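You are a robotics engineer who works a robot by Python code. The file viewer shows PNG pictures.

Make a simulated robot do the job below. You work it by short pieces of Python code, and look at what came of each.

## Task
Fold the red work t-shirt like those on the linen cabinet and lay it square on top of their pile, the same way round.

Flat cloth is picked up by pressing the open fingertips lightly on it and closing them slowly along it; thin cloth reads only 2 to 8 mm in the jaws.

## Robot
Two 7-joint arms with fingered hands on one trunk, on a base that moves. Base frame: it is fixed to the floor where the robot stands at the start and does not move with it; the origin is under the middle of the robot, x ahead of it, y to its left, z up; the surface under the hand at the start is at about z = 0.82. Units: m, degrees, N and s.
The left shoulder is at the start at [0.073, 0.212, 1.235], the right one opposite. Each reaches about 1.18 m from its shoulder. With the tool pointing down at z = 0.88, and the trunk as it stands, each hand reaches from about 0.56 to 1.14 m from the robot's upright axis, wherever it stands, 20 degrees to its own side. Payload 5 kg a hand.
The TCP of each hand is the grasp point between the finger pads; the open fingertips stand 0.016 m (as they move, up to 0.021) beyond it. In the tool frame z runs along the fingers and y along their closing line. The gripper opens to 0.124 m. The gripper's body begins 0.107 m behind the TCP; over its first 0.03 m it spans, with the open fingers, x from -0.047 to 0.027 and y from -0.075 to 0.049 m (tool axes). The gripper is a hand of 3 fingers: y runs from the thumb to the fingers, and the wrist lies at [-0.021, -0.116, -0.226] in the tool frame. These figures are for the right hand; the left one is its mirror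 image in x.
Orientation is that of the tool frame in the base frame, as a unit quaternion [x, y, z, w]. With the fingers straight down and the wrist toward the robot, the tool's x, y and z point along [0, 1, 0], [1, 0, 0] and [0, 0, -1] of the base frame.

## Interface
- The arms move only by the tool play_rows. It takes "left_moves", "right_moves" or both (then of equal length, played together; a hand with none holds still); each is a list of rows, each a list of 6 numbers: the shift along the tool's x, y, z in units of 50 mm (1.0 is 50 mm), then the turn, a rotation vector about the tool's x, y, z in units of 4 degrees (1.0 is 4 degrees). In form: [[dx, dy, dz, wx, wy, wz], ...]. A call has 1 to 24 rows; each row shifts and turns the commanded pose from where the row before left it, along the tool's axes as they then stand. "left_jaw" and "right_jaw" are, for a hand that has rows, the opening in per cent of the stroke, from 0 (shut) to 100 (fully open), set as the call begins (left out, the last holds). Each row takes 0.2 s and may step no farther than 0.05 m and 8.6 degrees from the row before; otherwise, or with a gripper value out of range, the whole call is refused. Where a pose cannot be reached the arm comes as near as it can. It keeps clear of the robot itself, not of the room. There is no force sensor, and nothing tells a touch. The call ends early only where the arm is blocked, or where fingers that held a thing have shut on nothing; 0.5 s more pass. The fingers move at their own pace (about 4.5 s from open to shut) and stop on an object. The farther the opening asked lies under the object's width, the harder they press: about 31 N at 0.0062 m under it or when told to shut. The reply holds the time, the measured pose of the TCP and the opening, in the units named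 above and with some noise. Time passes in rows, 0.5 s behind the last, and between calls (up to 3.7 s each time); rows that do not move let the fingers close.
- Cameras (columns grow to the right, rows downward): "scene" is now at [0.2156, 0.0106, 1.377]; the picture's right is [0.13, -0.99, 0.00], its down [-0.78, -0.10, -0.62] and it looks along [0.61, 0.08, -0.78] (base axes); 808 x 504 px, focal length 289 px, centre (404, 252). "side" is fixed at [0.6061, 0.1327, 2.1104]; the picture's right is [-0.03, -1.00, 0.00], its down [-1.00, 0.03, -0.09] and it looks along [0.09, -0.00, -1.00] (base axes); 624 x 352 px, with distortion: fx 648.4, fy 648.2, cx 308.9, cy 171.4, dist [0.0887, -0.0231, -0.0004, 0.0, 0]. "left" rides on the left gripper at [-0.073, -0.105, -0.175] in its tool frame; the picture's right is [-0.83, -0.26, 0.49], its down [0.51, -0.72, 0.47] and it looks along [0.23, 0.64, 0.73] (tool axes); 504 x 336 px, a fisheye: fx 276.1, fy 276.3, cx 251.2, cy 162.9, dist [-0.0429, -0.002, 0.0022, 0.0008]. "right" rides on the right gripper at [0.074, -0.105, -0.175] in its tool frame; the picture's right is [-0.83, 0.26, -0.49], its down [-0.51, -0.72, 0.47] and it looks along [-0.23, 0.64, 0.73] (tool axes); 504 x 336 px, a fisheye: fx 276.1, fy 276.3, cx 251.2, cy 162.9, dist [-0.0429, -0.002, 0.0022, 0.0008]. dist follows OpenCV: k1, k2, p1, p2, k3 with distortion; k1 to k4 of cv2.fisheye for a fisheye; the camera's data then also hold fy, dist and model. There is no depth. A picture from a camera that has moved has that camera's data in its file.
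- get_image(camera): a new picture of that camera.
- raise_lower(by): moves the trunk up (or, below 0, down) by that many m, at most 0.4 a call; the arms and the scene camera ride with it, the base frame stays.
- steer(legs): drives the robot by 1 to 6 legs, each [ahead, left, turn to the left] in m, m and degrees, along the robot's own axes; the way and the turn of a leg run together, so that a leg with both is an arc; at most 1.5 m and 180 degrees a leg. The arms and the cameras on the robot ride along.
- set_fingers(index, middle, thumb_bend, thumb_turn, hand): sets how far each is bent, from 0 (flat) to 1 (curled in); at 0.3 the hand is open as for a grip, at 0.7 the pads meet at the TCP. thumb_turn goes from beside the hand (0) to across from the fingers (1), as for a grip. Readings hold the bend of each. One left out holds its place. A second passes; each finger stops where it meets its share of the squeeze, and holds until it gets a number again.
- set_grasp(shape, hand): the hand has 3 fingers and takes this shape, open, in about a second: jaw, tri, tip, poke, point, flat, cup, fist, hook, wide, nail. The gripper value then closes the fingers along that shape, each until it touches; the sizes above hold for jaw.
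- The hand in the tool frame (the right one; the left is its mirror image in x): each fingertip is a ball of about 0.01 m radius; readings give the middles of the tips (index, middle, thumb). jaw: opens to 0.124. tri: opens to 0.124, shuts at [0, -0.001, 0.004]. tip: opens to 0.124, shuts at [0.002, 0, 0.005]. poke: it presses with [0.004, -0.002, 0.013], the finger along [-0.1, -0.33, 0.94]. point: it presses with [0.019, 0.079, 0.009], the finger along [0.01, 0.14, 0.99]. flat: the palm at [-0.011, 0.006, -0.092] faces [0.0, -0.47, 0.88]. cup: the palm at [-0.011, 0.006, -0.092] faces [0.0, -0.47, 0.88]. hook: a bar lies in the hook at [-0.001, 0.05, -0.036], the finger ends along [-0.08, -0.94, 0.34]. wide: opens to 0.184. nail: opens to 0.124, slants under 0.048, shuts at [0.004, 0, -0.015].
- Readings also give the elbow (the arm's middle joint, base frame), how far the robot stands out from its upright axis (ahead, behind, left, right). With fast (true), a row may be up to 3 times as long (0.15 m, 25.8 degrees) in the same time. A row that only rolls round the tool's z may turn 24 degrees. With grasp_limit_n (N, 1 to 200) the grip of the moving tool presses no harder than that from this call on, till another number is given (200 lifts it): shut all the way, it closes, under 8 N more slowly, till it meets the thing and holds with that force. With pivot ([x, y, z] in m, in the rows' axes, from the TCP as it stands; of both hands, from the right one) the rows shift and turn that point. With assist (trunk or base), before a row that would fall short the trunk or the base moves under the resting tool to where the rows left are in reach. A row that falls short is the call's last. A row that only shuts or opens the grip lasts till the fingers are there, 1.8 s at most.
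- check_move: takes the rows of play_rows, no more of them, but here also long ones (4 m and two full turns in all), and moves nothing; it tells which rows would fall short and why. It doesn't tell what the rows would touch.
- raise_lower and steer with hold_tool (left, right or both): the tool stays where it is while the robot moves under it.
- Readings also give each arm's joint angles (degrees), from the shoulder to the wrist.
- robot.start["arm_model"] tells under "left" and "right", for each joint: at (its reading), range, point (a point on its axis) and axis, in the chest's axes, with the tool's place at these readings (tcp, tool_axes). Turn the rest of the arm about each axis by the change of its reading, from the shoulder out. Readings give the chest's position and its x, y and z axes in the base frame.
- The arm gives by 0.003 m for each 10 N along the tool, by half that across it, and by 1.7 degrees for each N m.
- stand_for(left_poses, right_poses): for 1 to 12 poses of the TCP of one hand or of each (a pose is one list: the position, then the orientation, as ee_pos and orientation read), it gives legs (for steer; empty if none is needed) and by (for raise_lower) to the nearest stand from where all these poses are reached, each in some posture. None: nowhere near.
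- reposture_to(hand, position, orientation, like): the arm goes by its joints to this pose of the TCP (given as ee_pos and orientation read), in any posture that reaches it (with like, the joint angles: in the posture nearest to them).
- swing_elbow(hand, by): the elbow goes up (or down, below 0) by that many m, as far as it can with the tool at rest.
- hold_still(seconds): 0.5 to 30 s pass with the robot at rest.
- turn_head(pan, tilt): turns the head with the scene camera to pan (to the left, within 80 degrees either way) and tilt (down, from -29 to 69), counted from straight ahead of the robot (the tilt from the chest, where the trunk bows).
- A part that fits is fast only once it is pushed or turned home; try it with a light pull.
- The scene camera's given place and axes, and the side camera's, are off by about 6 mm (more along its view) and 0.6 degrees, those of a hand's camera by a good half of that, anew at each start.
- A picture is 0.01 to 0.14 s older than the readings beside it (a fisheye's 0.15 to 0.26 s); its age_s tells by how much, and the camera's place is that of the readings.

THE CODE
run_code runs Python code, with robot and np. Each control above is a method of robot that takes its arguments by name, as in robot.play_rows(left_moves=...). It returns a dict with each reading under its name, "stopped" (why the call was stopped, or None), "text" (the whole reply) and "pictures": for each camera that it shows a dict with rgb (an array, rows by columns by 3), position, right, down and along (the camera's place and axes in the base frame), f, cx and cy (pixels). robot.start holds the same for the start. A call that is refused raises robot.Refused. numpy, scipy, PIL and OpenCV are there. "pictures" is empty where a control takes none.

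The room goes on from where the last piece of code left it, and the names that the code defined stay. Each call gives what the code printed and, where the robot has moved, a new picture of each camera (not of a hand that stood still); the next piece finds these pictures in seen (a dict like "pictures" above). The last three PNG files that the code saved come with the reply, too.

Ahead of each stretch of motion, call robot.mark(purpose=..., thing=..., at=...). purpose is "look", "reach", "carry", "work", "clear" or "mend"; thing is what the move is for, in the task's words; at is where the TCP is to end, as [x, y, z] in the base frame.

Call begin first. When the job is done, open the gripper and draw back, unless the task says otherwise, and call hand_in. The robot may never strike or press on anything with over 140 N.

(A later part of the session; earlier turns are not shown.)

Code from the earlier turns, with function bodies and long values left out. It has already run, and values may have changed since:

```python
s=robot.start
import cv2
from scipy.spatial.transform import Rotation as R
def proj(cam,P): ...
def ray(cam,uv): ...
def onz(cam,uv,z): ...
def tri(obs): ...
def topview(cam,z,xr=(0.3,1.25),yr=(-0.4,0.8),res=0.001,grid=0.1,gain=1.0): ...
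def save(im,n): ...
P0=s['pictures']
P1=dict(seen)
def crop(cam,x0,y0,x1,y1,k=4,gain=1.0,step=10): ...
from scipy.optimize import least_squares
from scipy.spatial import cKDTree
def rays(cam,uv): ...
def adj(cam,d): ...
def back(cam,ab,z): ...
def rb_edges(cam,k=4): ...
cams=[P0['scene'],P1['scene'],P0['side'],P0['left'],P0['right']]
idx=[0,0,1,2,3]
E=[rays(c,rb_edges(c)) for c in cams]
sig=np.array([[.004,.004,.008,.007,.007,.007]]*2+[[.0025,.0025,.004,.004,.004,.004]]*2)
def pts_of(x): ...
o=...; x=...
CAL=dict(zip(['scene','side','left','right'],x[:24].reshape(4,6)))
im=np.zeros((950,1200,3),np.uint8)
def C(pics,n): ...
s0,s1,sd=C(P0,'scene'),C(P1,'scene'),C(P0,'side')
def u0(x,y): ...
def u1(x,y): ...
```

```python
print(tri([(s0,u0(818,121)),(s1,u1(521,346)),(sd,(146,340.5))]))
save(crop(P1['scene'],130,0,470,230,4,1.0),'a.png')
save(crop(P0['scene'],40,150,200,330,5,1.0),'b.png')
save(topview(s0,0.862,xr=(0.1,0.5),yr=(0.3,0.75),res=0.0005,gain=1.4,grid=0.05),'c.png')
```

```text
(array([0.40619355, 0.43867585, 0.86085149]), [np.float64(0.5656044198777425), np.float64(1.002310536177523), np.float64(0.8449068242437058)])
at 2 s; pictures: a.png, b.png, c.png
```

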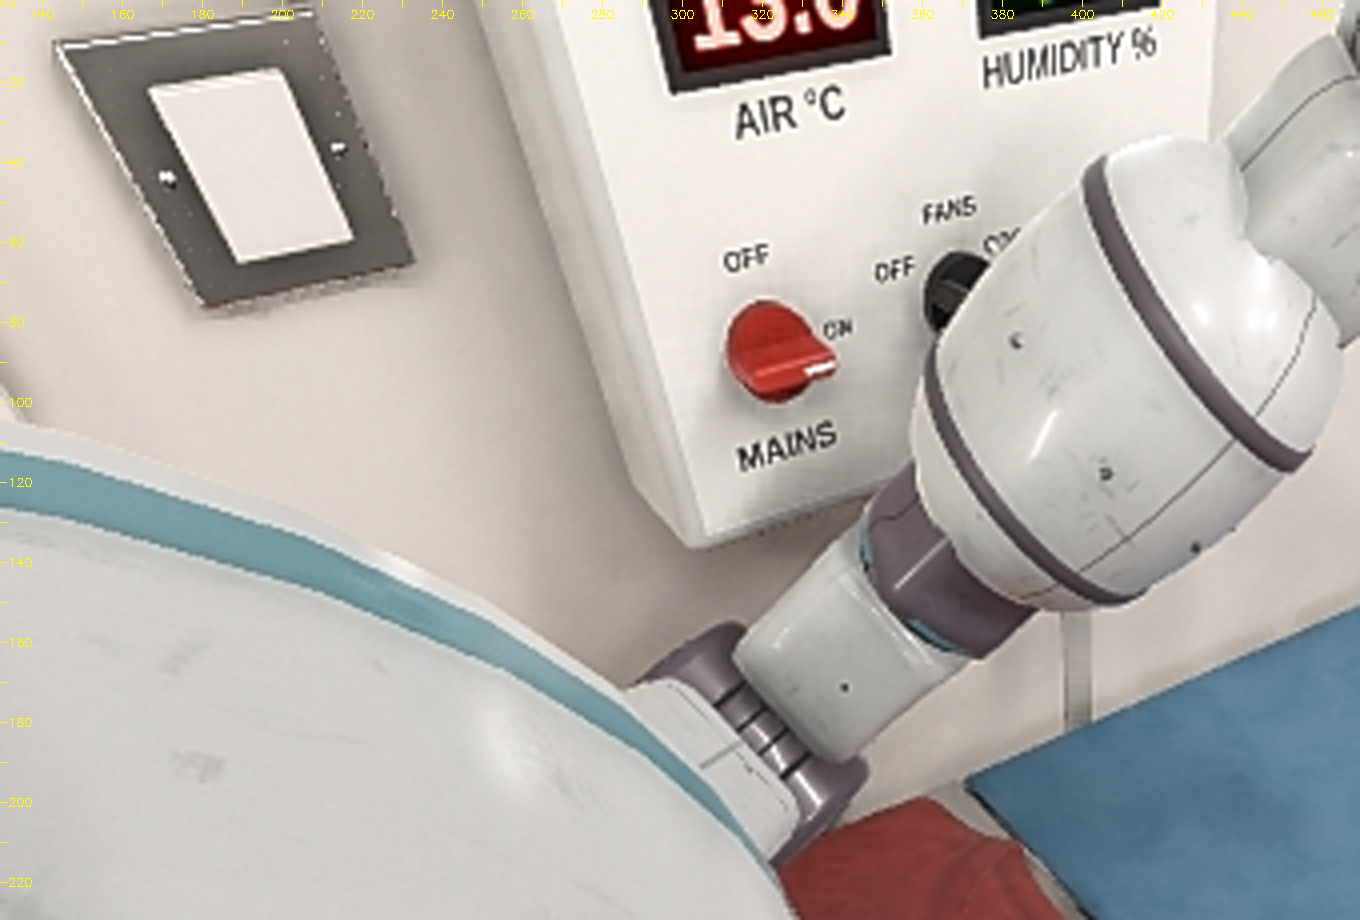

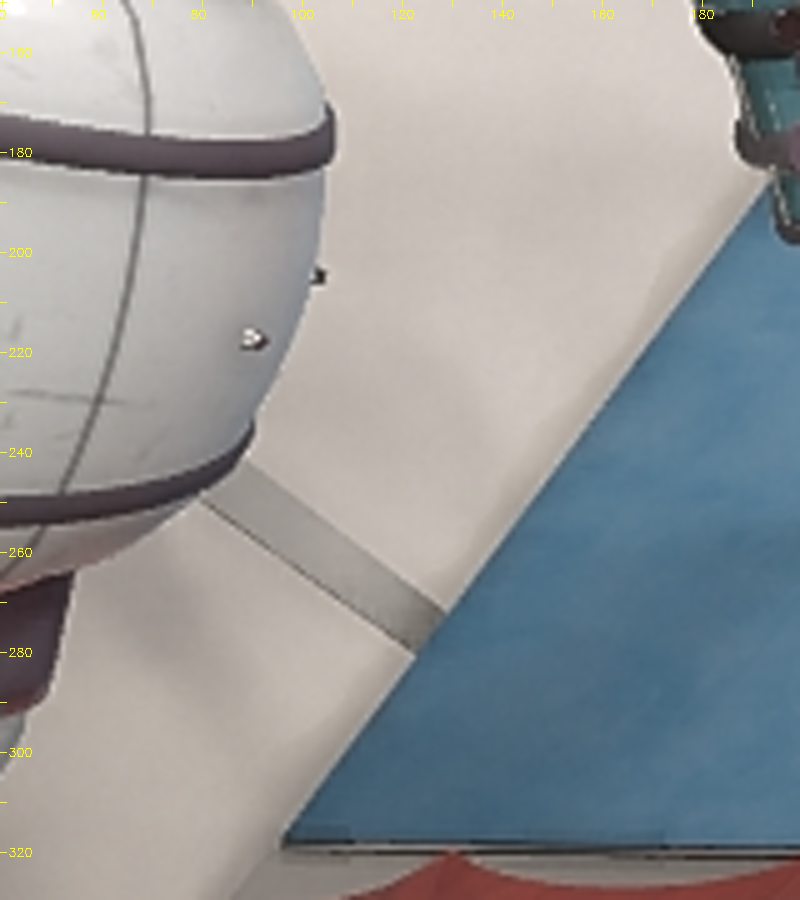

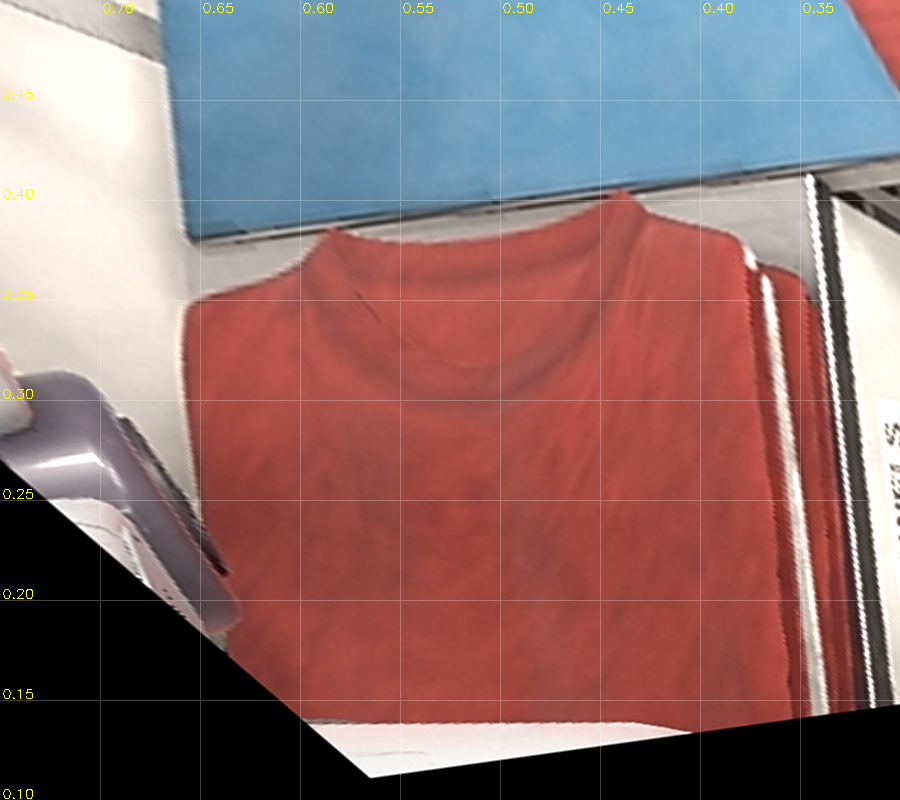

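```python
def hline(cam,uv):
    d=ray(cam,uv)[:2];return cam['position'][:2],d/np.linalg.norm(d)
for a,b in [((40+330/5-0.5,150+520/5-0.5),(130+1088/4-0.5,680/4-0.5)),((40+320/5-0.5,150+585/5-0.5),(130+1064/4-0.5,680/4-0.5))]:
    p,d=hline(s0,a);q,e=hline(s1,b);t=np.linalg.solve(np.c_[d,-e],q-p);print('conduit',p+t[0]*d)
def onplane(cam,uv,p0,n):
    d=ray(cam,uv);return cam['position']+d*((p0-cam['position'])@n)/(d@n)
nw=np.array([-np.sin(np.radians(6.5)),np.cos(np.radians(6.5)),0])
for wy in (0.85,0.95):
    pw=np.array([0.55,wy,0]);pb=onplane(s1,(130+628/4,478/4),pw,nw);pf=onz(s1,(130+700/4,545/4),pb[2]);print(wy,pb,pf,onplane(s1,(322,88),pf,nw))

AM=s['arm_model']
def fk(h,q):
    m=AM[h];p=np.array(m['tcp'],float);A=np.array(m['tool_axes'],float).T
    pts=np.array(m['point'],float).copy();ax=np.array(m['axis'],float).copy()
    for i in range(6,-1,-1):
        Rm=R.from_rotvec(np.array(m['axis'][i])/np.linalg.norm(m['axis'][i])*np.radians(q[i]-m['at'][i])).as_matrix();o=np.array(m['point'][i])
        p=o+Rm@(p-o);A=Rm@A;pts[i+1:]=o+(pts[i+1:]-o)@Rm.T;ax[i+1:]=ax[i+1:]@Rm.T
    return p,A,pts,ax
def chest(r): return np.array(r['chest position']),np.array(r['chest axes']).T
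def ik(h,p,A,ch,q0,w=0.0005):
    c,M=ch;pl=M.T@(np.array(p)-c);Al=M.T@A;rg=np.array(AM[h]['range']);q=np.array(q0,float)
    for it in range(150):
        pp,AA,pts,ax=fk(h,q)
        U,_,Vt=np.linalg.svd(Al@AA.T);e=np.r_[pl-pp,0.3*R.from_matrix(U@Vt).as_rotvec()]
        if np.linalg.norm(e)<2e-4:break
        J=np.r_[np.cross(ax,pp-pts).T,0.3*ax.T]
        dq=J.T@np.linalg.solve(J@J.T+0.002*np.eye(6),e)
        lock=((q>=rg[:,1]-2)&(dq>0))|((q<=rg[:,0]+2)&(dq<0))
        if lock.any():
            J[:,lock]=0;dq=J.T@np.linalg.solve(J@J.T+0.002*np.eye(6),e)
        dq=np.degrees(dq);dq*=min(1,10/np.abs(dq).max());q=np.clip(q+dq,rg[:,0]+2,rg[:,1]-2)
    return q,np.linalg.norm(e),pts@M.T+c
D0=np.array([[0,1,0],[1,0,0],[0,0,-1.]]).T
def ori(yaw=0,tx=0,ty=0):
    # yaw about base z, then tilt about base x (tx) and base y (ty)
    return (R.from_euler('x',tx,degrees=True)*R.from_euler('y',ty,degrees=True)*R.from_euler('z',yaw,degrees=True)).as_matrix()@D0
ch=chest(s)
for h,p,A in [('left',(0.48,0.30,0.835),ori(0)),('left',(0.48,0.30,0.835),ori(-60)),('left',(0.48,0.30,0.835),ori(-90,0,-20)),('left',(0.88,0.30,0.85),ori(-90,0,30)),('left',(0.88,0.30,0.85),ori(0,0,30)),('left',(1.12,0.30,0.835),ori(0)),('left',(1.12,0.30,0.835),ori(-90,0,-20)),
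    ('right',(0.58,-0.22,0.835),ori(0)),('right',(0.58,-0.22,0.835),ori(90,0,-30)),('right',(0.77,-0.22,0.835),ori(90,0,30)),('right',(1.04,-0.22,0.835),ori(90,0,0)),('right',(1.04,-0.22,0.835),ori(0))]:
    q,e,pts=ik(h,p,A,ch,AM[h]['at']);print(h,p,q.round(0),round(e,4),pts[3].round(2),pts[5].round(2))
```

```text
conduit [0.54617916 0.80069361]
conduit [0.50367229 0.75858142]
0.85 [0.24052777 0.81474009 1.03803665] [0.25819648 0.7177109  1.03803665] [0.32168917 0.72494498 1.12660291]
0.95 [0.24965768 0.91578032 0.99073553] [0.26970534 0.80568694 0.99073553] [0.3417468  0.81389502 1.09122651]
left (0.48, 0.3, 0.835) [ 14.  41.   4. 142.  28. -86.  29.] 0.0107 [0.02 0.53 0.88] [0.38 0.33 1.06]
left (0.48, 0.3, 0.835) [ 18.  47.   8. 130.  73. -81. -32.] 0.0 [0.05 0.57 0.91] [0.44 0.41 1.06]
left (0.48, 0.3, 0.835) [ 13.  51.   9. 132.  80. -75. -69.] 0.0002 [0.03 0.59 0.94] [0.42 0.42 1.05]
left (0.88, 0.3, 0.85) [ 100.   16.  -34.   14.   73. -109.  -83.] 0.0467 [0.54 0.3  1.16] [0.96 0.41 1.06]
left (0.88, 0.3, 0.85) [ 85.  24. -32.  59.  40. -98.  12.] 0.0 [0.46 0.39 1.02] [0.89 0.32 1.1 ]
left (1.12, 0.3, 0.835) [103.   9. -27.   9.  32. -44.  -6.] 0.0258 [0.54 0.27 1.14] [0.97 0.32 1.06]
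left (1.12, 0.3, 0.835) [ 104.   12.  -31.    6.   74.  -65. -117.] 0.0833 [0.53 0.32 1.12] [0.96 0.39 1.06]
right (0.58, -0.22, 0.835) [ 75.  65. -69. 134.  30. -75.  71.] 0.0 [ 0.25 -0.63  1.09] [ 0.46 -0.24  1.06]
right (0.58, -0.22, 0.835) [ 84.  75. -80. 127.  72. -31. -48.] 0.0002 [ 0.21 -0.66  1.15] [ 0.49 -0.34  1.04]
right (0.77, -0.22, 0.835) [  92.   30.  -61.   50.  108. -101.  -61.] 0.0001 [ 0.47 -0.42  1.06] [ 0.9  -0.34  1.02]
right (1.04, -0.22, 0.835) [104.  13. -60.  14.  97. -78. -96.] 0.0686 [ 0.55 -0.25  1.16] [ 0.97 -0.32  1.07]
right (1.04, -0.22, 0.835) [ 97.  23. -66.  48.  50. -54.  26.] 0.0001 [ 0.5  -0.37  1.09] [ 0.92 -0.24  1.06]
at 2 s; pictures: none, as the robot has not moved
```

```python
def pose(p,A): return list(map(float,p))+list(map(float,R.from_matrix(A).as_quat()))
print('caster',onz(s1,(368,478),0.08),onz(s1,(390,465),0.08),'cab foot',onz(s1,(354,412),0.02),onz(s1,(416,368),0.02),'table leg',onz(s0,(492,404),0.0),onz(s0,(484,344),0.0))
print('rack right',onz(s0,(641,270),0.0),onz(s0,(602,205),0.0))
print(robot.stand_for(left_poses=[pose((0.49,0.30,0.84),ori()),pose((0.9,0.29,0.85),ori())],right_poses=[pose((0.6,-0.22,0.84),ori()),pose((0.77,-0.22,0.85),ori())]))
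print(robot.stand_for(left_poses=[pose((1.11,0.29,0.84),ori()),pose((0.8,0.29,0.85),ori())],right_poses=[pose((1.03,-0.23,0.84),ori()),pose((0.85,-0.22,0.85),ori())]))
save(crop(P1['scene'],250,380,560,504,4,1.8),'a.png')
save(crop(P0['scene'],270,100,450,190,6,1.0),'b.png')
save(crop(P0['right'],40,0,300,130,5,1.2),'c.png')
```

```text
caster [0.05621198 0.13717008 0.08      ] [0.14215702 0.13419528 0.08      ] cab foot [0.08553997 0.36941203 0.02      ] [0.40357781 0.40405702 0.02      ] table leg [ 0.52784311 -0.32227598  0.        ] [ 0.79187679 -0.29684918  0.        ]
rack right [ 1.36218047 -1.21658797  0.        ] [ 1.91661662 -1.15114381  0.        ]
{'stopped': None, 'text': 'legs: []\nby: 0.0', 'legs': [], 'by': 0.0, 'pictures': {}}
{'stopped': None, 'text': 'legs: [[0.225, 0.0, 0.0]]\nby: 0.0', 'legs': [[0.225, 0.0, 0.0]], 'by': 0.0, 'pictures': {}}
at 2 s; pictures: scene, side, a.png, b.png, c.png
```

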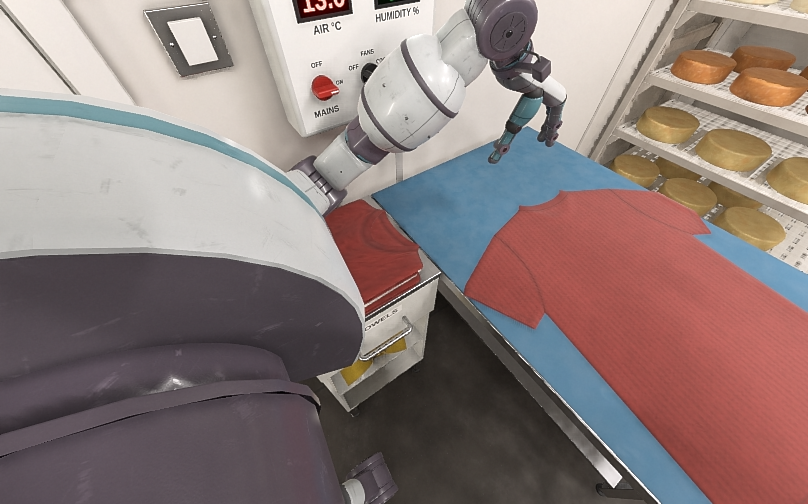

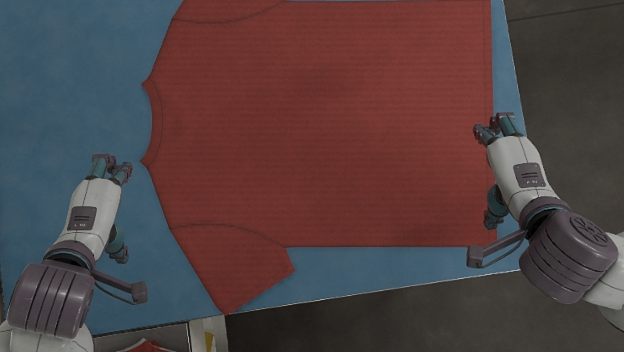

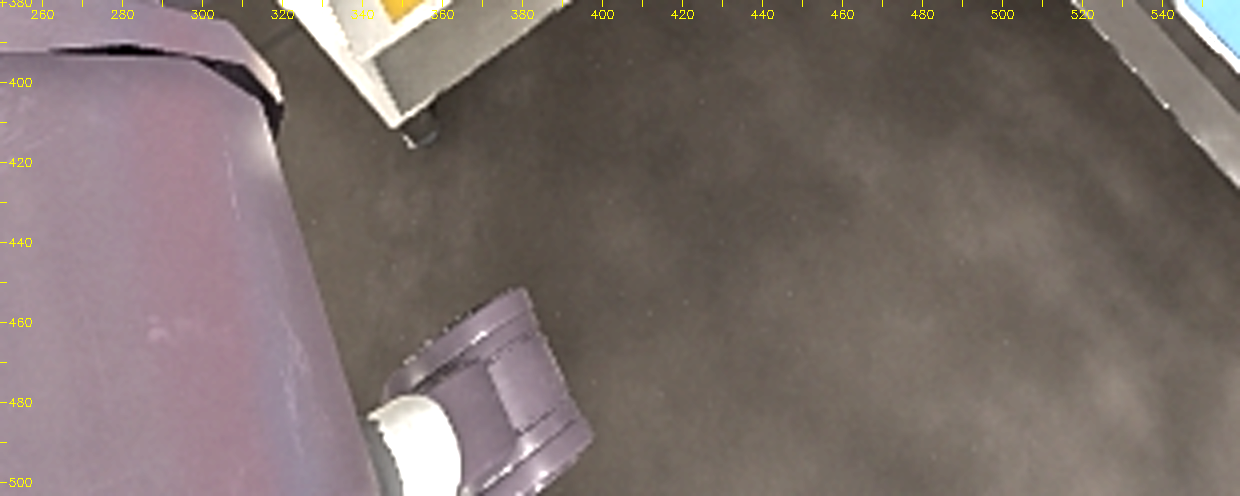

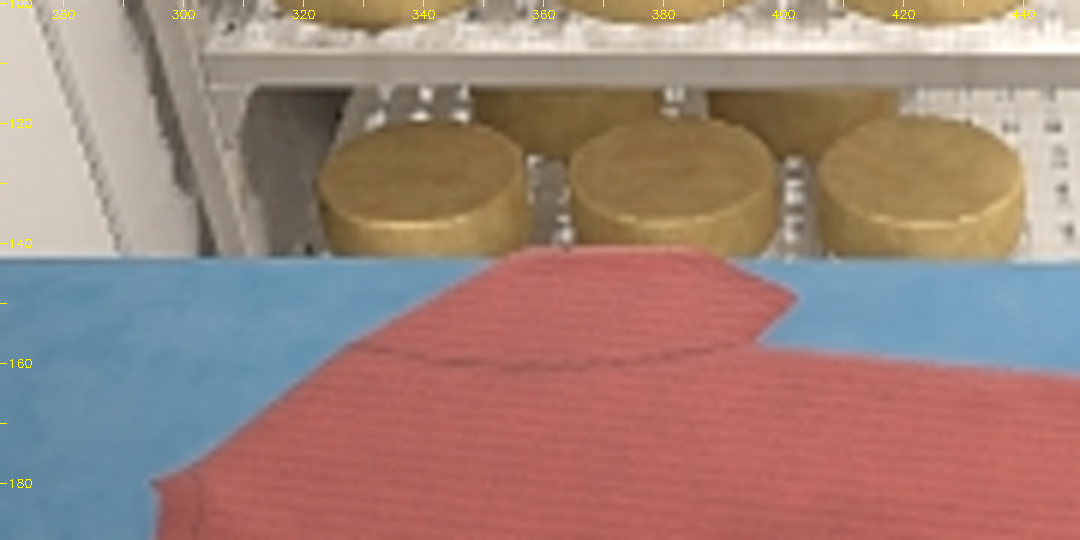

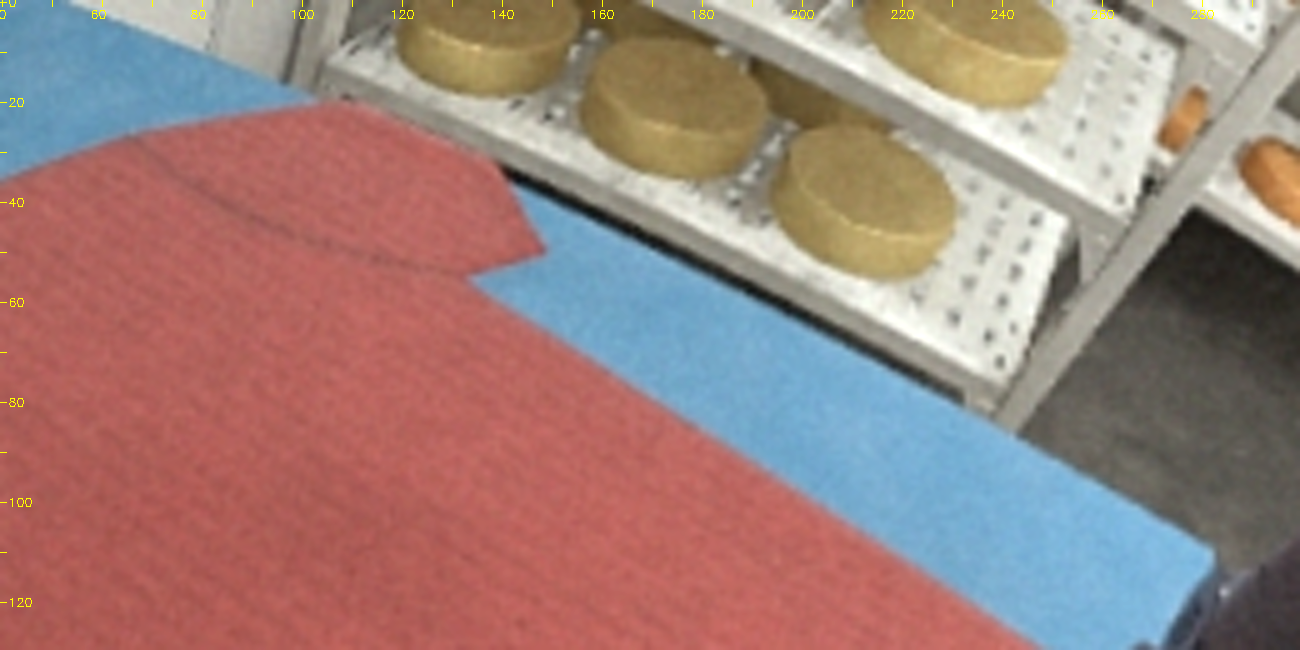

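```python
from scipy.spatial.transform import Slerp
CMD={};LAST={}
def meas(r,h): return np.array(r[h+'_ee_pos'],float),R.from_quat(r[h+'_orientation']).as_matrix()
def sync(r,hs=('left','right')):
    LAST['r']=r
    for h in hs: CMD[h]=meas(r,h)
def show(r):
    print('t',r['clock'],'stopped',r['stopped'],'base',r['robot x, y, heading'],'chest',r['chest position'],'out',r['stands out'])
    for h in ('left','right'):
        p,A=meas(r,h)
        print(h,p,'err mm',((p-CMD[h][0])*1000).round(1),'deg',np.degrees(R.from_matrix(A@CMD[h][1].T).as_rotvec()).round(1),'gap',r[h+'_finger_gap'],'bend',r[h+'_bend'],'elbow',r[h+'_elbow'])
        print('   tips',r[h+'_fingertips'],'q',r[h+'_joint angles'])
def torows(h,poses,start=None):
    p,A=start or CMD[h];rows=[]
    for q,B in poses:
        q=np.array(q,float)
        rows.append([float(v) for v in np.r_[A.T@(q-p)/0.05,np.degrees(R.from_matrix(A.T@B).as_rotvec())/4]]);p,A=q,B
    return rows
def ease(n): 
    t=np.arange(1,n+1)/n;return 0.5*t+0.5*(1-np.cos(np.pi*t))/2
def line(a,b,n,via=None,e=True):
    ts=ease(n) if e else np.arange(1,n+1)/n
    sl=Slerp([0,1],R.from_matrix([a[1],b[1]]));p0,p1=np.array(a[0],float),np.array(b[0],float);out=[]
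    for t in ts:
        t=min(t,1.0)
        p=p0+(p1-p0)*t if via is None else (1-t)**2*p0+2*t*(1-t)*np.array(via)+t*t*p1
        out.append((p,sl(t).as_matrix()))
    return out
def play(L=None,Rr=None,lj=None,rj=None,quiet=False,**kw):
    n=len(L if L is not None else Rr)
    for i in range(0,n,24):
        a=dict(kw)
        if L is not None:
            a['left_moves']=torows('left',L[i:i+24])
            if lj is not None:a['left_jaw']=lj
        if Rr is not None:
            a['right_moves']=torows('right',Rr[i:i+24])
            if rj is not None:a['right_jaw']=rj
        r=robot.play_rows(**a);LAST['r']=r
        if L is not None: CMD['left']=(np.array(L[i:i+24][-1][0],float),L[i:i+24][-1][1])
        if Rr is not None: CMD['right']=(np.array(Rr[i:i+24][-1][0],float),Rr[i:i+24][-1][1])
        if r['stopped']: print('STOPPED',r['text']);break
    if not quiet: show(r)
    return r
def check(L=None,Rr=None):
    a={}
    if L is not None:a['left_moves']=torows('left',L)
    if Rr is not None:a['right_moves']=torows('right',Rr)
    print(robot.check_move(**a)['text'])
GL=np.array([0.489,0.293]);GR=np.array([0.597,-0.215])
robot.mark(purpose='reach',thing='near sleeve and hem corner of the red t-shirt',at=[0.489,0.293,0.87])
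r=robot.steer(legs=[[0,-0.16,0]]);sync(r)
r=robot.turn_head(pan=22,tilt=54);sync(r);show(r)
L=line(CMD['left'],((*GL,0.87),ori(-8)),10,via=(*GL,0.98));Rr=line(CMD['right'],((*GR,0.87),ori(-1.6)),10,via=(*GR,1.0))
check(L,Rr)
```

```text
t 5.8 stopped None base [-0.0038, -0.1625, -0.0] chest [0.0552, -0.1608, 1.2441] out [0.77, 0.26, 0.68, 0.64]
left [0.6442 0.2704 1.0488] err mm [0. 0. 0.] deg [0. 0. 0.] gap 0.1235 bend [0.3, 0.3, 0.3, 0.97] elbow [0.2251, 0.4311, 0.985]
   tips [[-0.0085, 0.0713, 0.0036], [0.0161, 0.0716, 0.0054], [-0.0005, -0.0717, 0.0023]] q [51.9, 52.3, 3.4, 120.8, 52.6, -99.3, 22.4]
right [ 0.6758 -0.3089  1.1095] err mm [0. 0. 0.] deg [0. 0. 0.] gap 0.1235 bend [0.3, 0.3, 0.3, 0.97] elbow [0.405, -0.7119, 1.1659]
   tips [[0.0081, 0.0713, 0.0047], [-0.0153, 0.0724, 0.0048], [0.0006, -0.0717, 0.0016]] q [102.6, 48.8, -58.4, 123.7, 57.6, -97.4, 63.1]
every row is in reach
left fingertips at the last pose, as now bent (base frame): [[0.558, 0.274, 0.866], [0.561, 0.299, 0.865], [0.418, 0.303, 0.868]]
right fingertips at the last pose, as now bent (base frame): [[0.668, -0.208, 0.866], [0.669, -0.233, 0.865], [0.525, -0.213, 0.868]]
at 6 s; pictures: scene, right, left, side
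```

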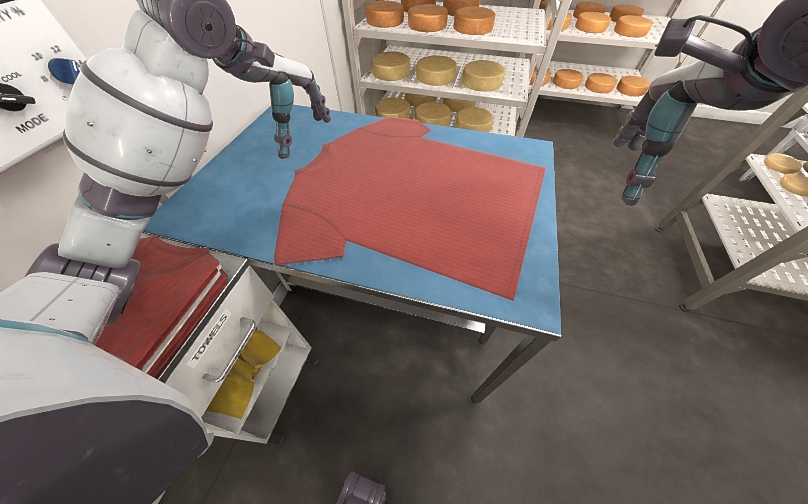

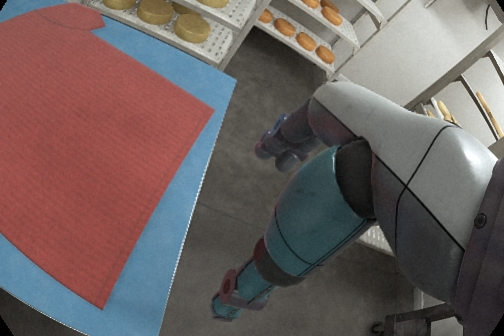

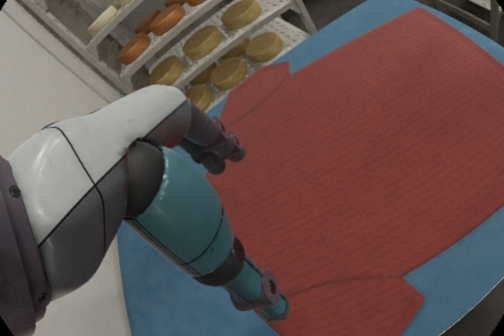

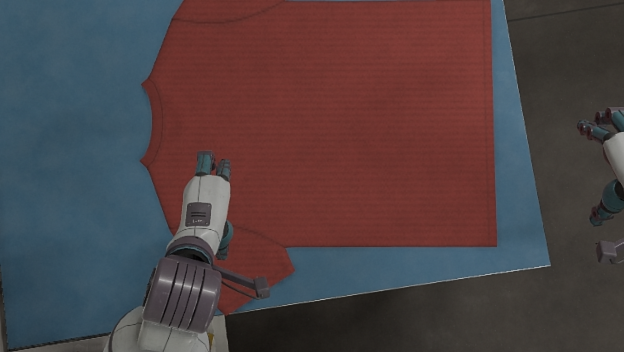

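```python
P2=dict(seen)
r=LAST['r'];ch=chest(r)
for dz in (0,0.1):
  q=r['left_joint angles']
  for p,A in L[2::2]+[((*GL,0.838),ori(-8))]:
    q,e,pts=ik('left',p,A,(ch[0]+[0,0,dz],ch[1]),q);print(dz,np.round(p,3),q.round(0),round(e,4),pts[3].round(3),pts[5].round(2))
s2=C(P2,'scene')
save(topview(s2,0.858,xr=(-0.1,0.55),yr=(0.2,0.75),res=0.0007,gain=1.4,grid=0.05),'c.png')
save(crop(P2['scene'],0,0,300,450,3,1.1),'a.png')
```

```text
0 [0.576 0.28  1.011] [ 35.  53.  17. 129.  55. -96.  20.] 0.0 [0.142 0.438 0.96 ] [0.46 0.31 1.24]
0 [0.528 0.287 0.97 ] [ 22.  49.  26. 133.  55. -94.  14.] 0.0001 [0.076 0.42  0.928] [0.41 0.32 1.2 ]
0 [0.499 0.292 0.923] [ 14.  44.  30. 134.  54. -90.   8.] 0.0 [0.024 0.394 0.903] [0.39 0.32 1.15]
0 [0.49  0.293 0.884] [ 10.  40.  30. 133.  52. -86.   3.] 0.0001 [-0.005  0.375  0.89 ] [0.38 0.33 1.11]
0 [0.489 0.293 0.838] [  8.  38.  28. 131.  49. -81.  -0.] 0.0001 [-0.024  0.356  0.878] [0.38 0.33 1.06]
0.1 [0.576 0.28  1.011] [ 24.  48.  16. 127.  48. -86.  16.] 0.0001 [0.089 0.414 1.022] [0.46 0.31 1.24]
0.1 [0.528 0.287 0.97 ] [ 13.  45.  23. 130.  48. -82.  11.] 0.0001 [0.021 0.398 1.008] [0.41 0.32 1.2 ]
0.1 [0.499 0.292 0.923] [  6.  41.  25. 130.  47. -76.   5.] 0.0 [-0.027  0.378  0.998] [0.39 0.32 1.15]
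0.1 [0.49  0.293 0.884] [  3.  39.  24. 128.  47. -72.   1.] 0.0001 [-0.048  0.364  0.992] [0.38 0.33 1.11]
0.1 [0.489 0.293 0.838] [  2.  37.  21. 124.  45. -67.  -2.] 0.0001 [-0.058  0.349  0.982] [0.38 0.33 1.06]
at 6 s; pictures: c.png, a.png
```

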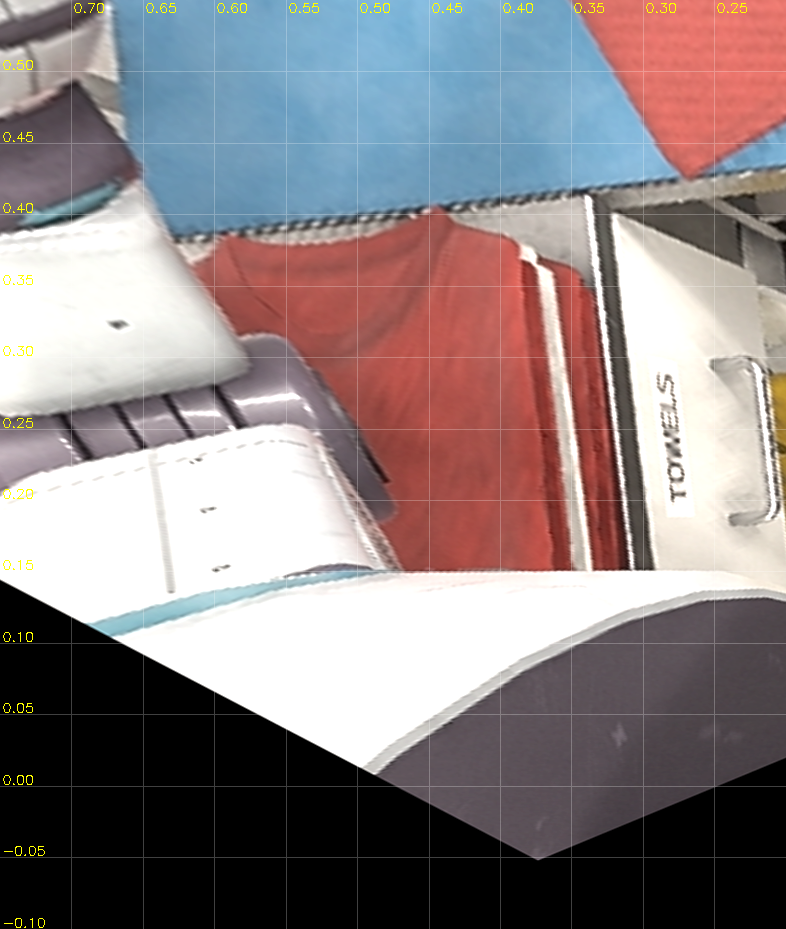

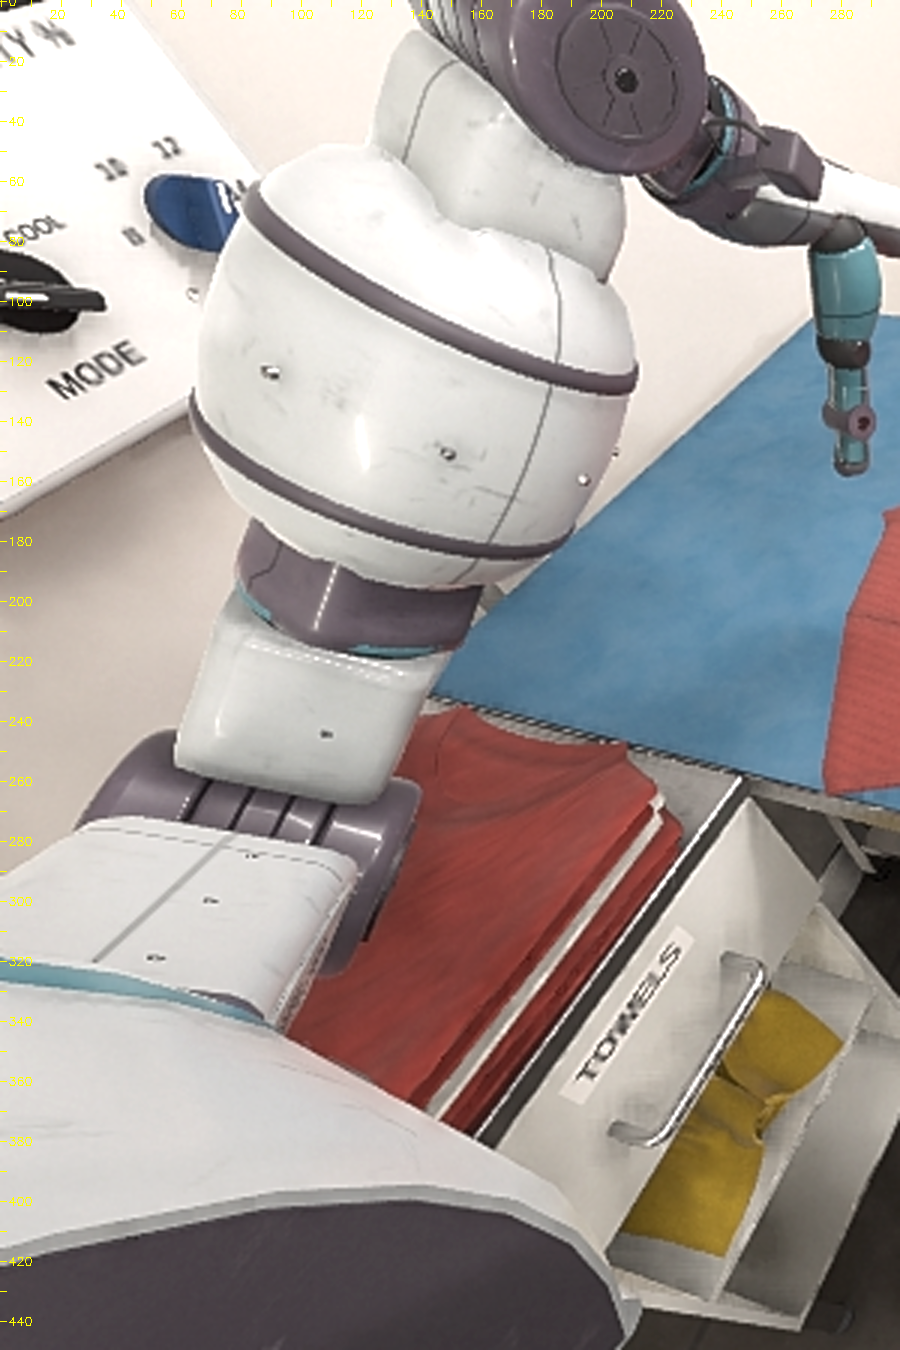

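```python
print('panel',tri([(s1,(415.3,10.8)),(s2,(17,9.5))]))
robot.mark(purpose='reach',thing='near sleeve and hem corner of the red t-shirt',at=[0.489,0.293,0.87])
r=robot.swing_elbow(hand='left',by=0.11);sync(r);show(r)
ch=chest(r);q=r['left_joint angles']
L=line(CMD['left'],((*GL,0.865),ori(-8)),10,via=(*GL,0.98));Rr=line(CMD['right'],((*GR,0.865),ori(-1.6)),10,via=(*GR,1.0))
for p,A in L[2::2]+[((*GL,0.838),ori(-8))]:
    q,e,pts=ik('left',p,A,ch,q);print(np.round(p,3),q.round(0),round(e,4),pts[3].round(3),pts[5].round(2))
```

```text
panel (array([0.50585134, 0.65435043, 1.25003336]), [np.float64(0.749417801622149), np.float64(1.0232560634407337)])
t 7.3 stopped None base [-0.0038, -0.1625, -0.0] chest [0.0555, -0.1608, 1.2441] out [0.77, 0.26, 0.75, 0.64]
left [0.6443 0.2704 1.0488] err mm [0. 0. 0.] deg [0. 0. 0.] gap 0.1235 bend [0.3, 0.3, 0.3, 0.97] elbow [0.1799, 0.497, 1.0958]
   tips [[-0.0085, 0.0713, 0.0036], [0.0161, 0.0716, 0.0054], [-0.0005, -0.0717, 0.0023]] q [54.0, 69.6, -9.8, 120.8, 62.0, -83.7, 32.5]
right [ 0.676  -0.3088  1.1092] err mm [0. 0. 0.] deg [0. 0. 0.] gap 0.1235 bend [0.3, 0.3, 0.3, 0.97] elbow [0.405, -0.7119, 1.1659]
   tips [[0.0081, 0.0713, 0.0047], [-0.0153, 0.0724, 0.0048], [0.0006, -0.0717, 0.0016]] q [102.5, 48.8, -58.4, 123.7, 57.6, -97.4, 63.1]
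[0.576 0.28  1.011] [ 20.  75.  17. 129.  64. -75.  32.] 0.0002 [0.091 0.515 1.115] [0.46 0.31 1.24]
[0.528 0.287 0.968] [  8.  63.  29. 133.  61. -78.  24.] 0.0001 [0.036 0.487 1.037] [0.41 0.32 1.19]
[0.499 0.292 0.92 ] [  2.  56.  32. 134.  58. -76.  17.] 0.0 [-0.009  0.46   0.998] [0.39 0.32 1.15]
[0.49  0.293 0.879] [ -1.  53.  30. 133.  55. -72.  13.] 0.0001 [-0.032  0.445  0.982] [0.38 0.33 1.1 ]
[0.489 0.293 0.838] [ -2.  51.  27. 131.  52. -68.  10.] 0.0001 [-0.043  0.433  0.969] [0.38 0.33 1.06]
at 7 s; pictures: scene, side
```

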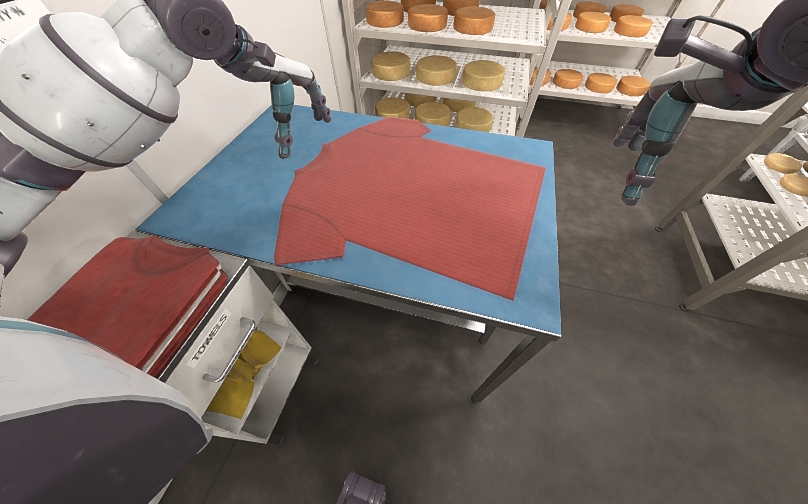

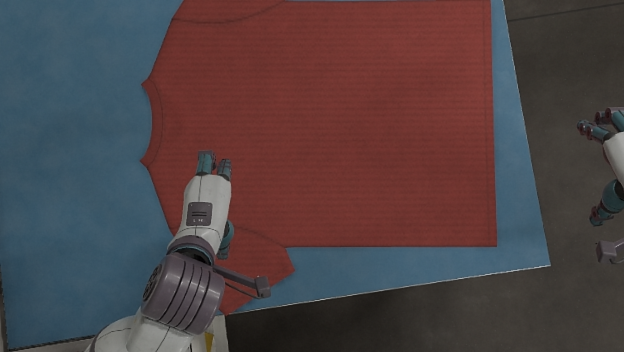

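```python
P3=dict(seen)
r=play(L,Rr,40,40)
```

```text
t 9.9 stopped None base [-0.0038, -0.1625, -0.0] chest [0.0554, -0.1608, 1.2439] out [0.68, 0.26, 0.68, 0.59]
left [0.4893 0.2939 0.8655] err mm [0.3 0.9 0.5] deg [ 0.1 -0.1 -0.2] gap 0.0493 bend [0.54, 0.54, 0.54, 1.0] elbow [-0.0351, 0.434, 0.966]
   tips [[-0.0082, 0.0335, 0.0051], [0.0148, 0.0348, 0.0051], [-0.0002, -0.0357, 0.0036]] q [-0.4, 51.0, 29.2, 132.4, 54.5, -72.1, 10.0]
right [ 0.5969 -0.2149  0.8655] err mm [-0.1  0.1  0.5] deg [-0.2  0.   0.3] gap 0.0486 bend [0.54, 0.54, 0.54, 1.0] elbow [0.3991, -0.665, 1.0391]
   tips [[0.0083, 0.0343, 0.0047], [-0.0154, 0.0349, 0.0052], [0.0002, -0.0357, 0.004]] q [85.2, 41.9, -75.8, 130.2, 29.6, -94.0, 80.6]
at 10 s; pictures: scene, right, left, side
```

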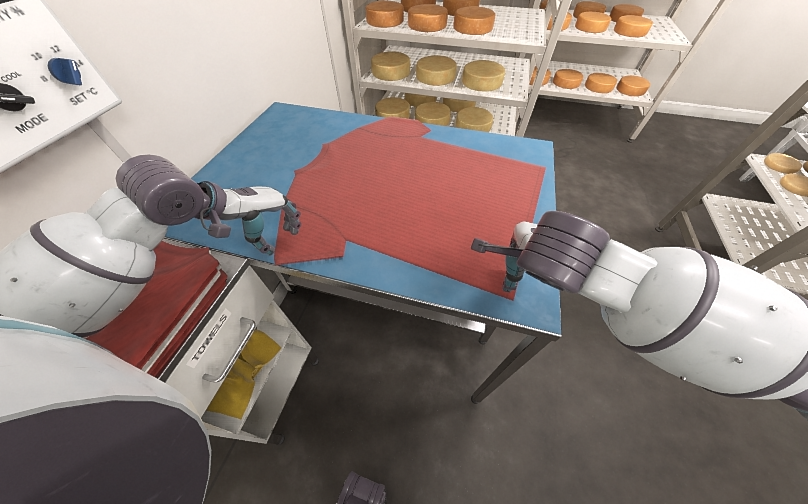

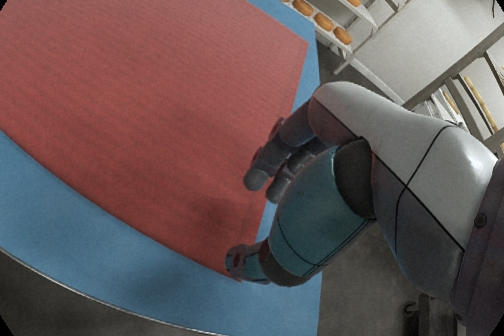

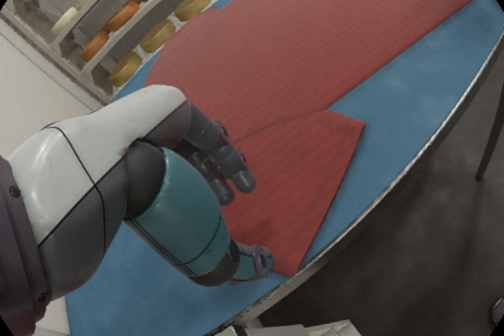

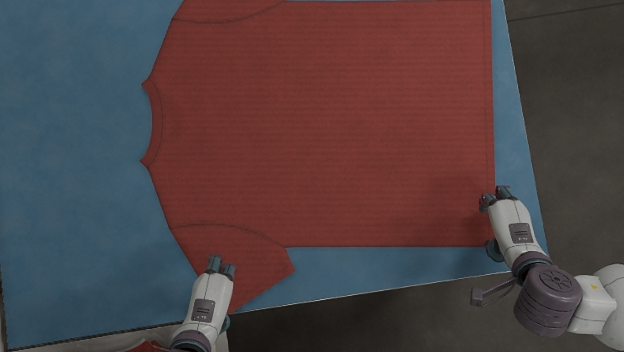

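```python
P4=dict(seen)
def tips(r,h):
    p,A=meas(r,h);return p+np.array(r[h+'_fingertips'])@A.T
def landing(pics,r,z=0.822,hs=('left','right')):
    out=[]
    for h in hs:
        c=C(pics,h);T=tips(r,h);p=meas(r,h)[0]
        xr=(p[0]-0.12,p[0]+0.12);yr=(p[1]-0.12,p[1]+0.12);res=0.0004
        im=topview(c,z,xr,yr,res,grid=0.05,gain=1.3)
        for t in T: cv2.circle(im,(int((yr[1]-t[1])/res),int((xr[1]-t[0])/res)),int(0.01/res),(0,255,0),1)
        out.append(im[:598,:598])
    return np.hstack(out)
save(landing(P4,r),'a.png')
def handcrop(pics,r,k=4,gain=1.3):
    out=[]
    for h in ('left','right'):
        c=C(pics,h);im=crop(c,170,140,340,310,k,gain)
        for t in tips(r,h):
            u=proj(c,t);cv2.circle(im,(int((u[0]-170+.5)*k),int((u[1]-140+.5)*k)),2,(0,255,0),-1)
        out.append(im)
    return np.hstack(out)
save(handcrop(P4,r),'b.png')
```

```text
at 10 s; pictures: a.png, b.png
```

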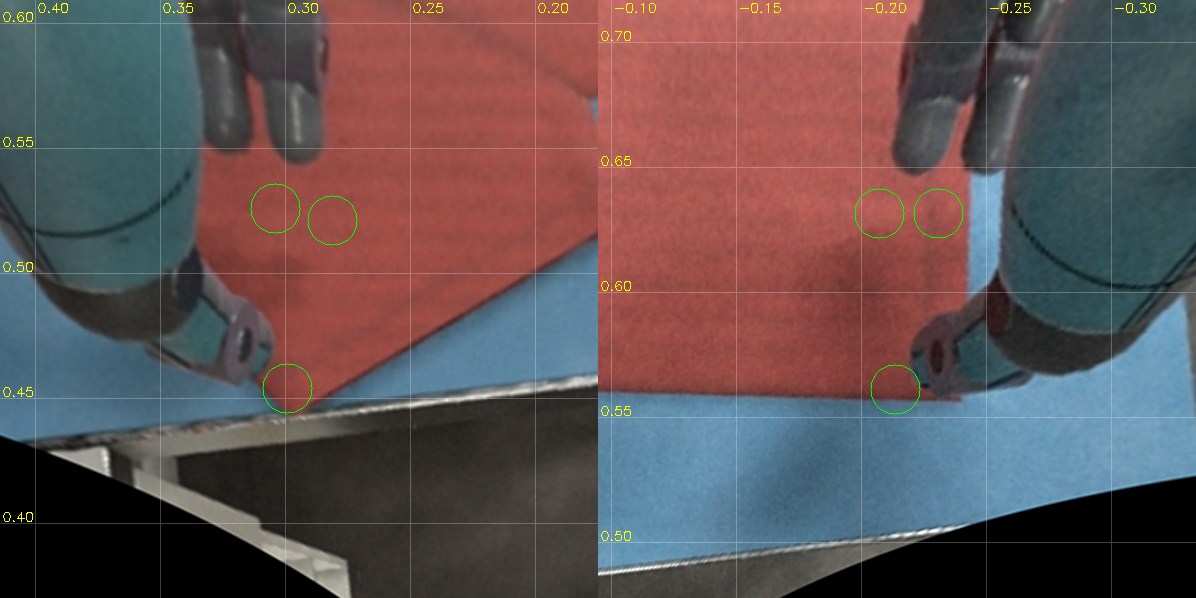

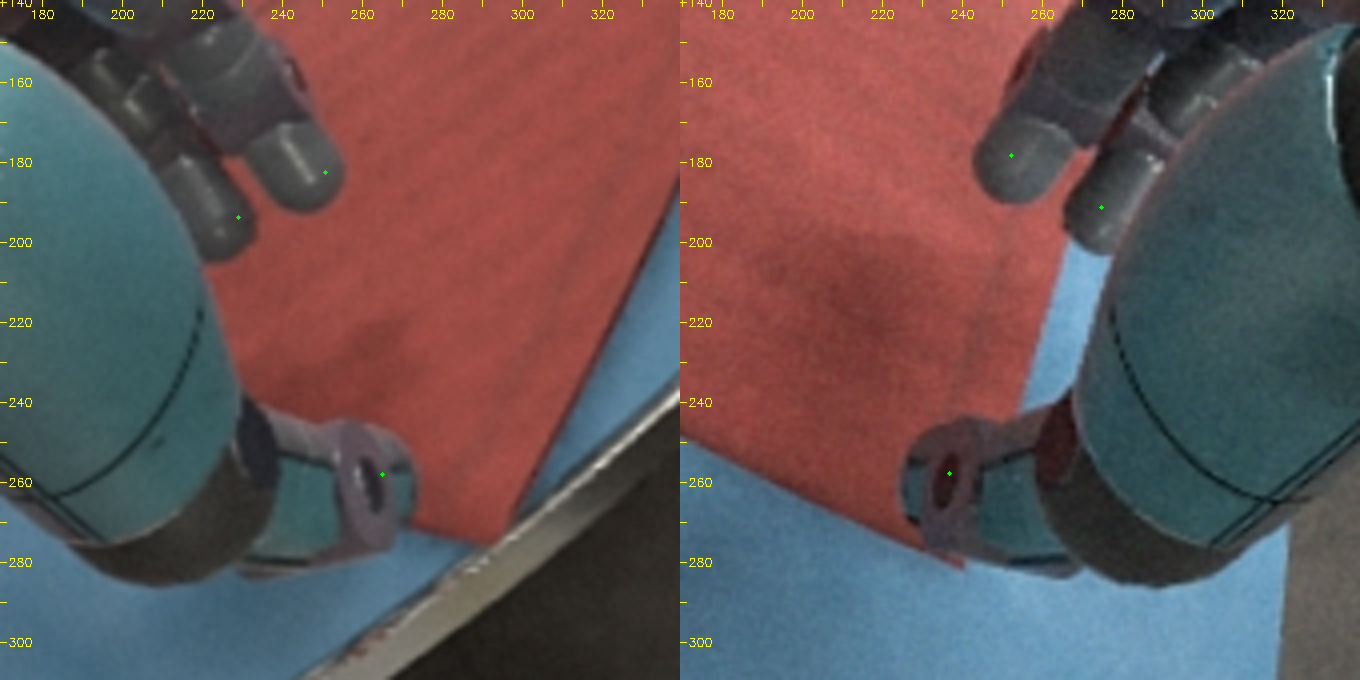

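```python
GL=np.array([0.493,0.293]);GR=np.array([0.601,-0.212])
def to(h,p,A=None,n=3,**k): return line(CMD[h],(p,CMD[h][1] if A is None else A),n,**k)
r=play(to('left',(*GL,0.836),n=5),to('right',(*GR,0.836),n=5))
save(handcrop({k:robot.get_image(camera=k)['pictures'][k] for k in ('left','right')},r),'b.png')
```

```text
t 11.4 stopped None base [-0.0038, -0.1625, -0.0] chest [0.0546, -0.1606, 1.2442] out [0.68, 0.26, 0.68, 0.59]
left [0.4926 0.2937 0.8365] err mm [-0.4  0.7  0.5] deg [ 0.1 -0.1 -0.1] gap 0.0493 bend [0.54, 0.54, 0.54, 1.0] elbow [-0.0388, 0.4272, 0.9579]
   tips [[-0.0082, 0.0335, 0.0051], [0.0148, 0.0348, 0.0051], [-0.0002, -0.0357, 0.0036]] q [-0.5, 49.8, 26.2, 130.6, 52.0, -69.4, 9.0]
right [ 0.6008 -0.2126  0.8395] err mm [-0.2 -0.6  3.5] deg [-0.2  0.   0.3] gap 0.049 bend [0.54, 0.54, 0.54, 1.0] elbow [0.393, -0.662, 1.026]
   tips [[0.0083, 0.0343, 0.0047], [-0.0144, 0.0342, 0.0039], [0.0002, -0.0357, 0.004]] q [83.1, 41.4, -76.8, 128.2, 26.9, -91.9, 80.4]
at 11 s; pictures: scene, right, left, side, b.png
```

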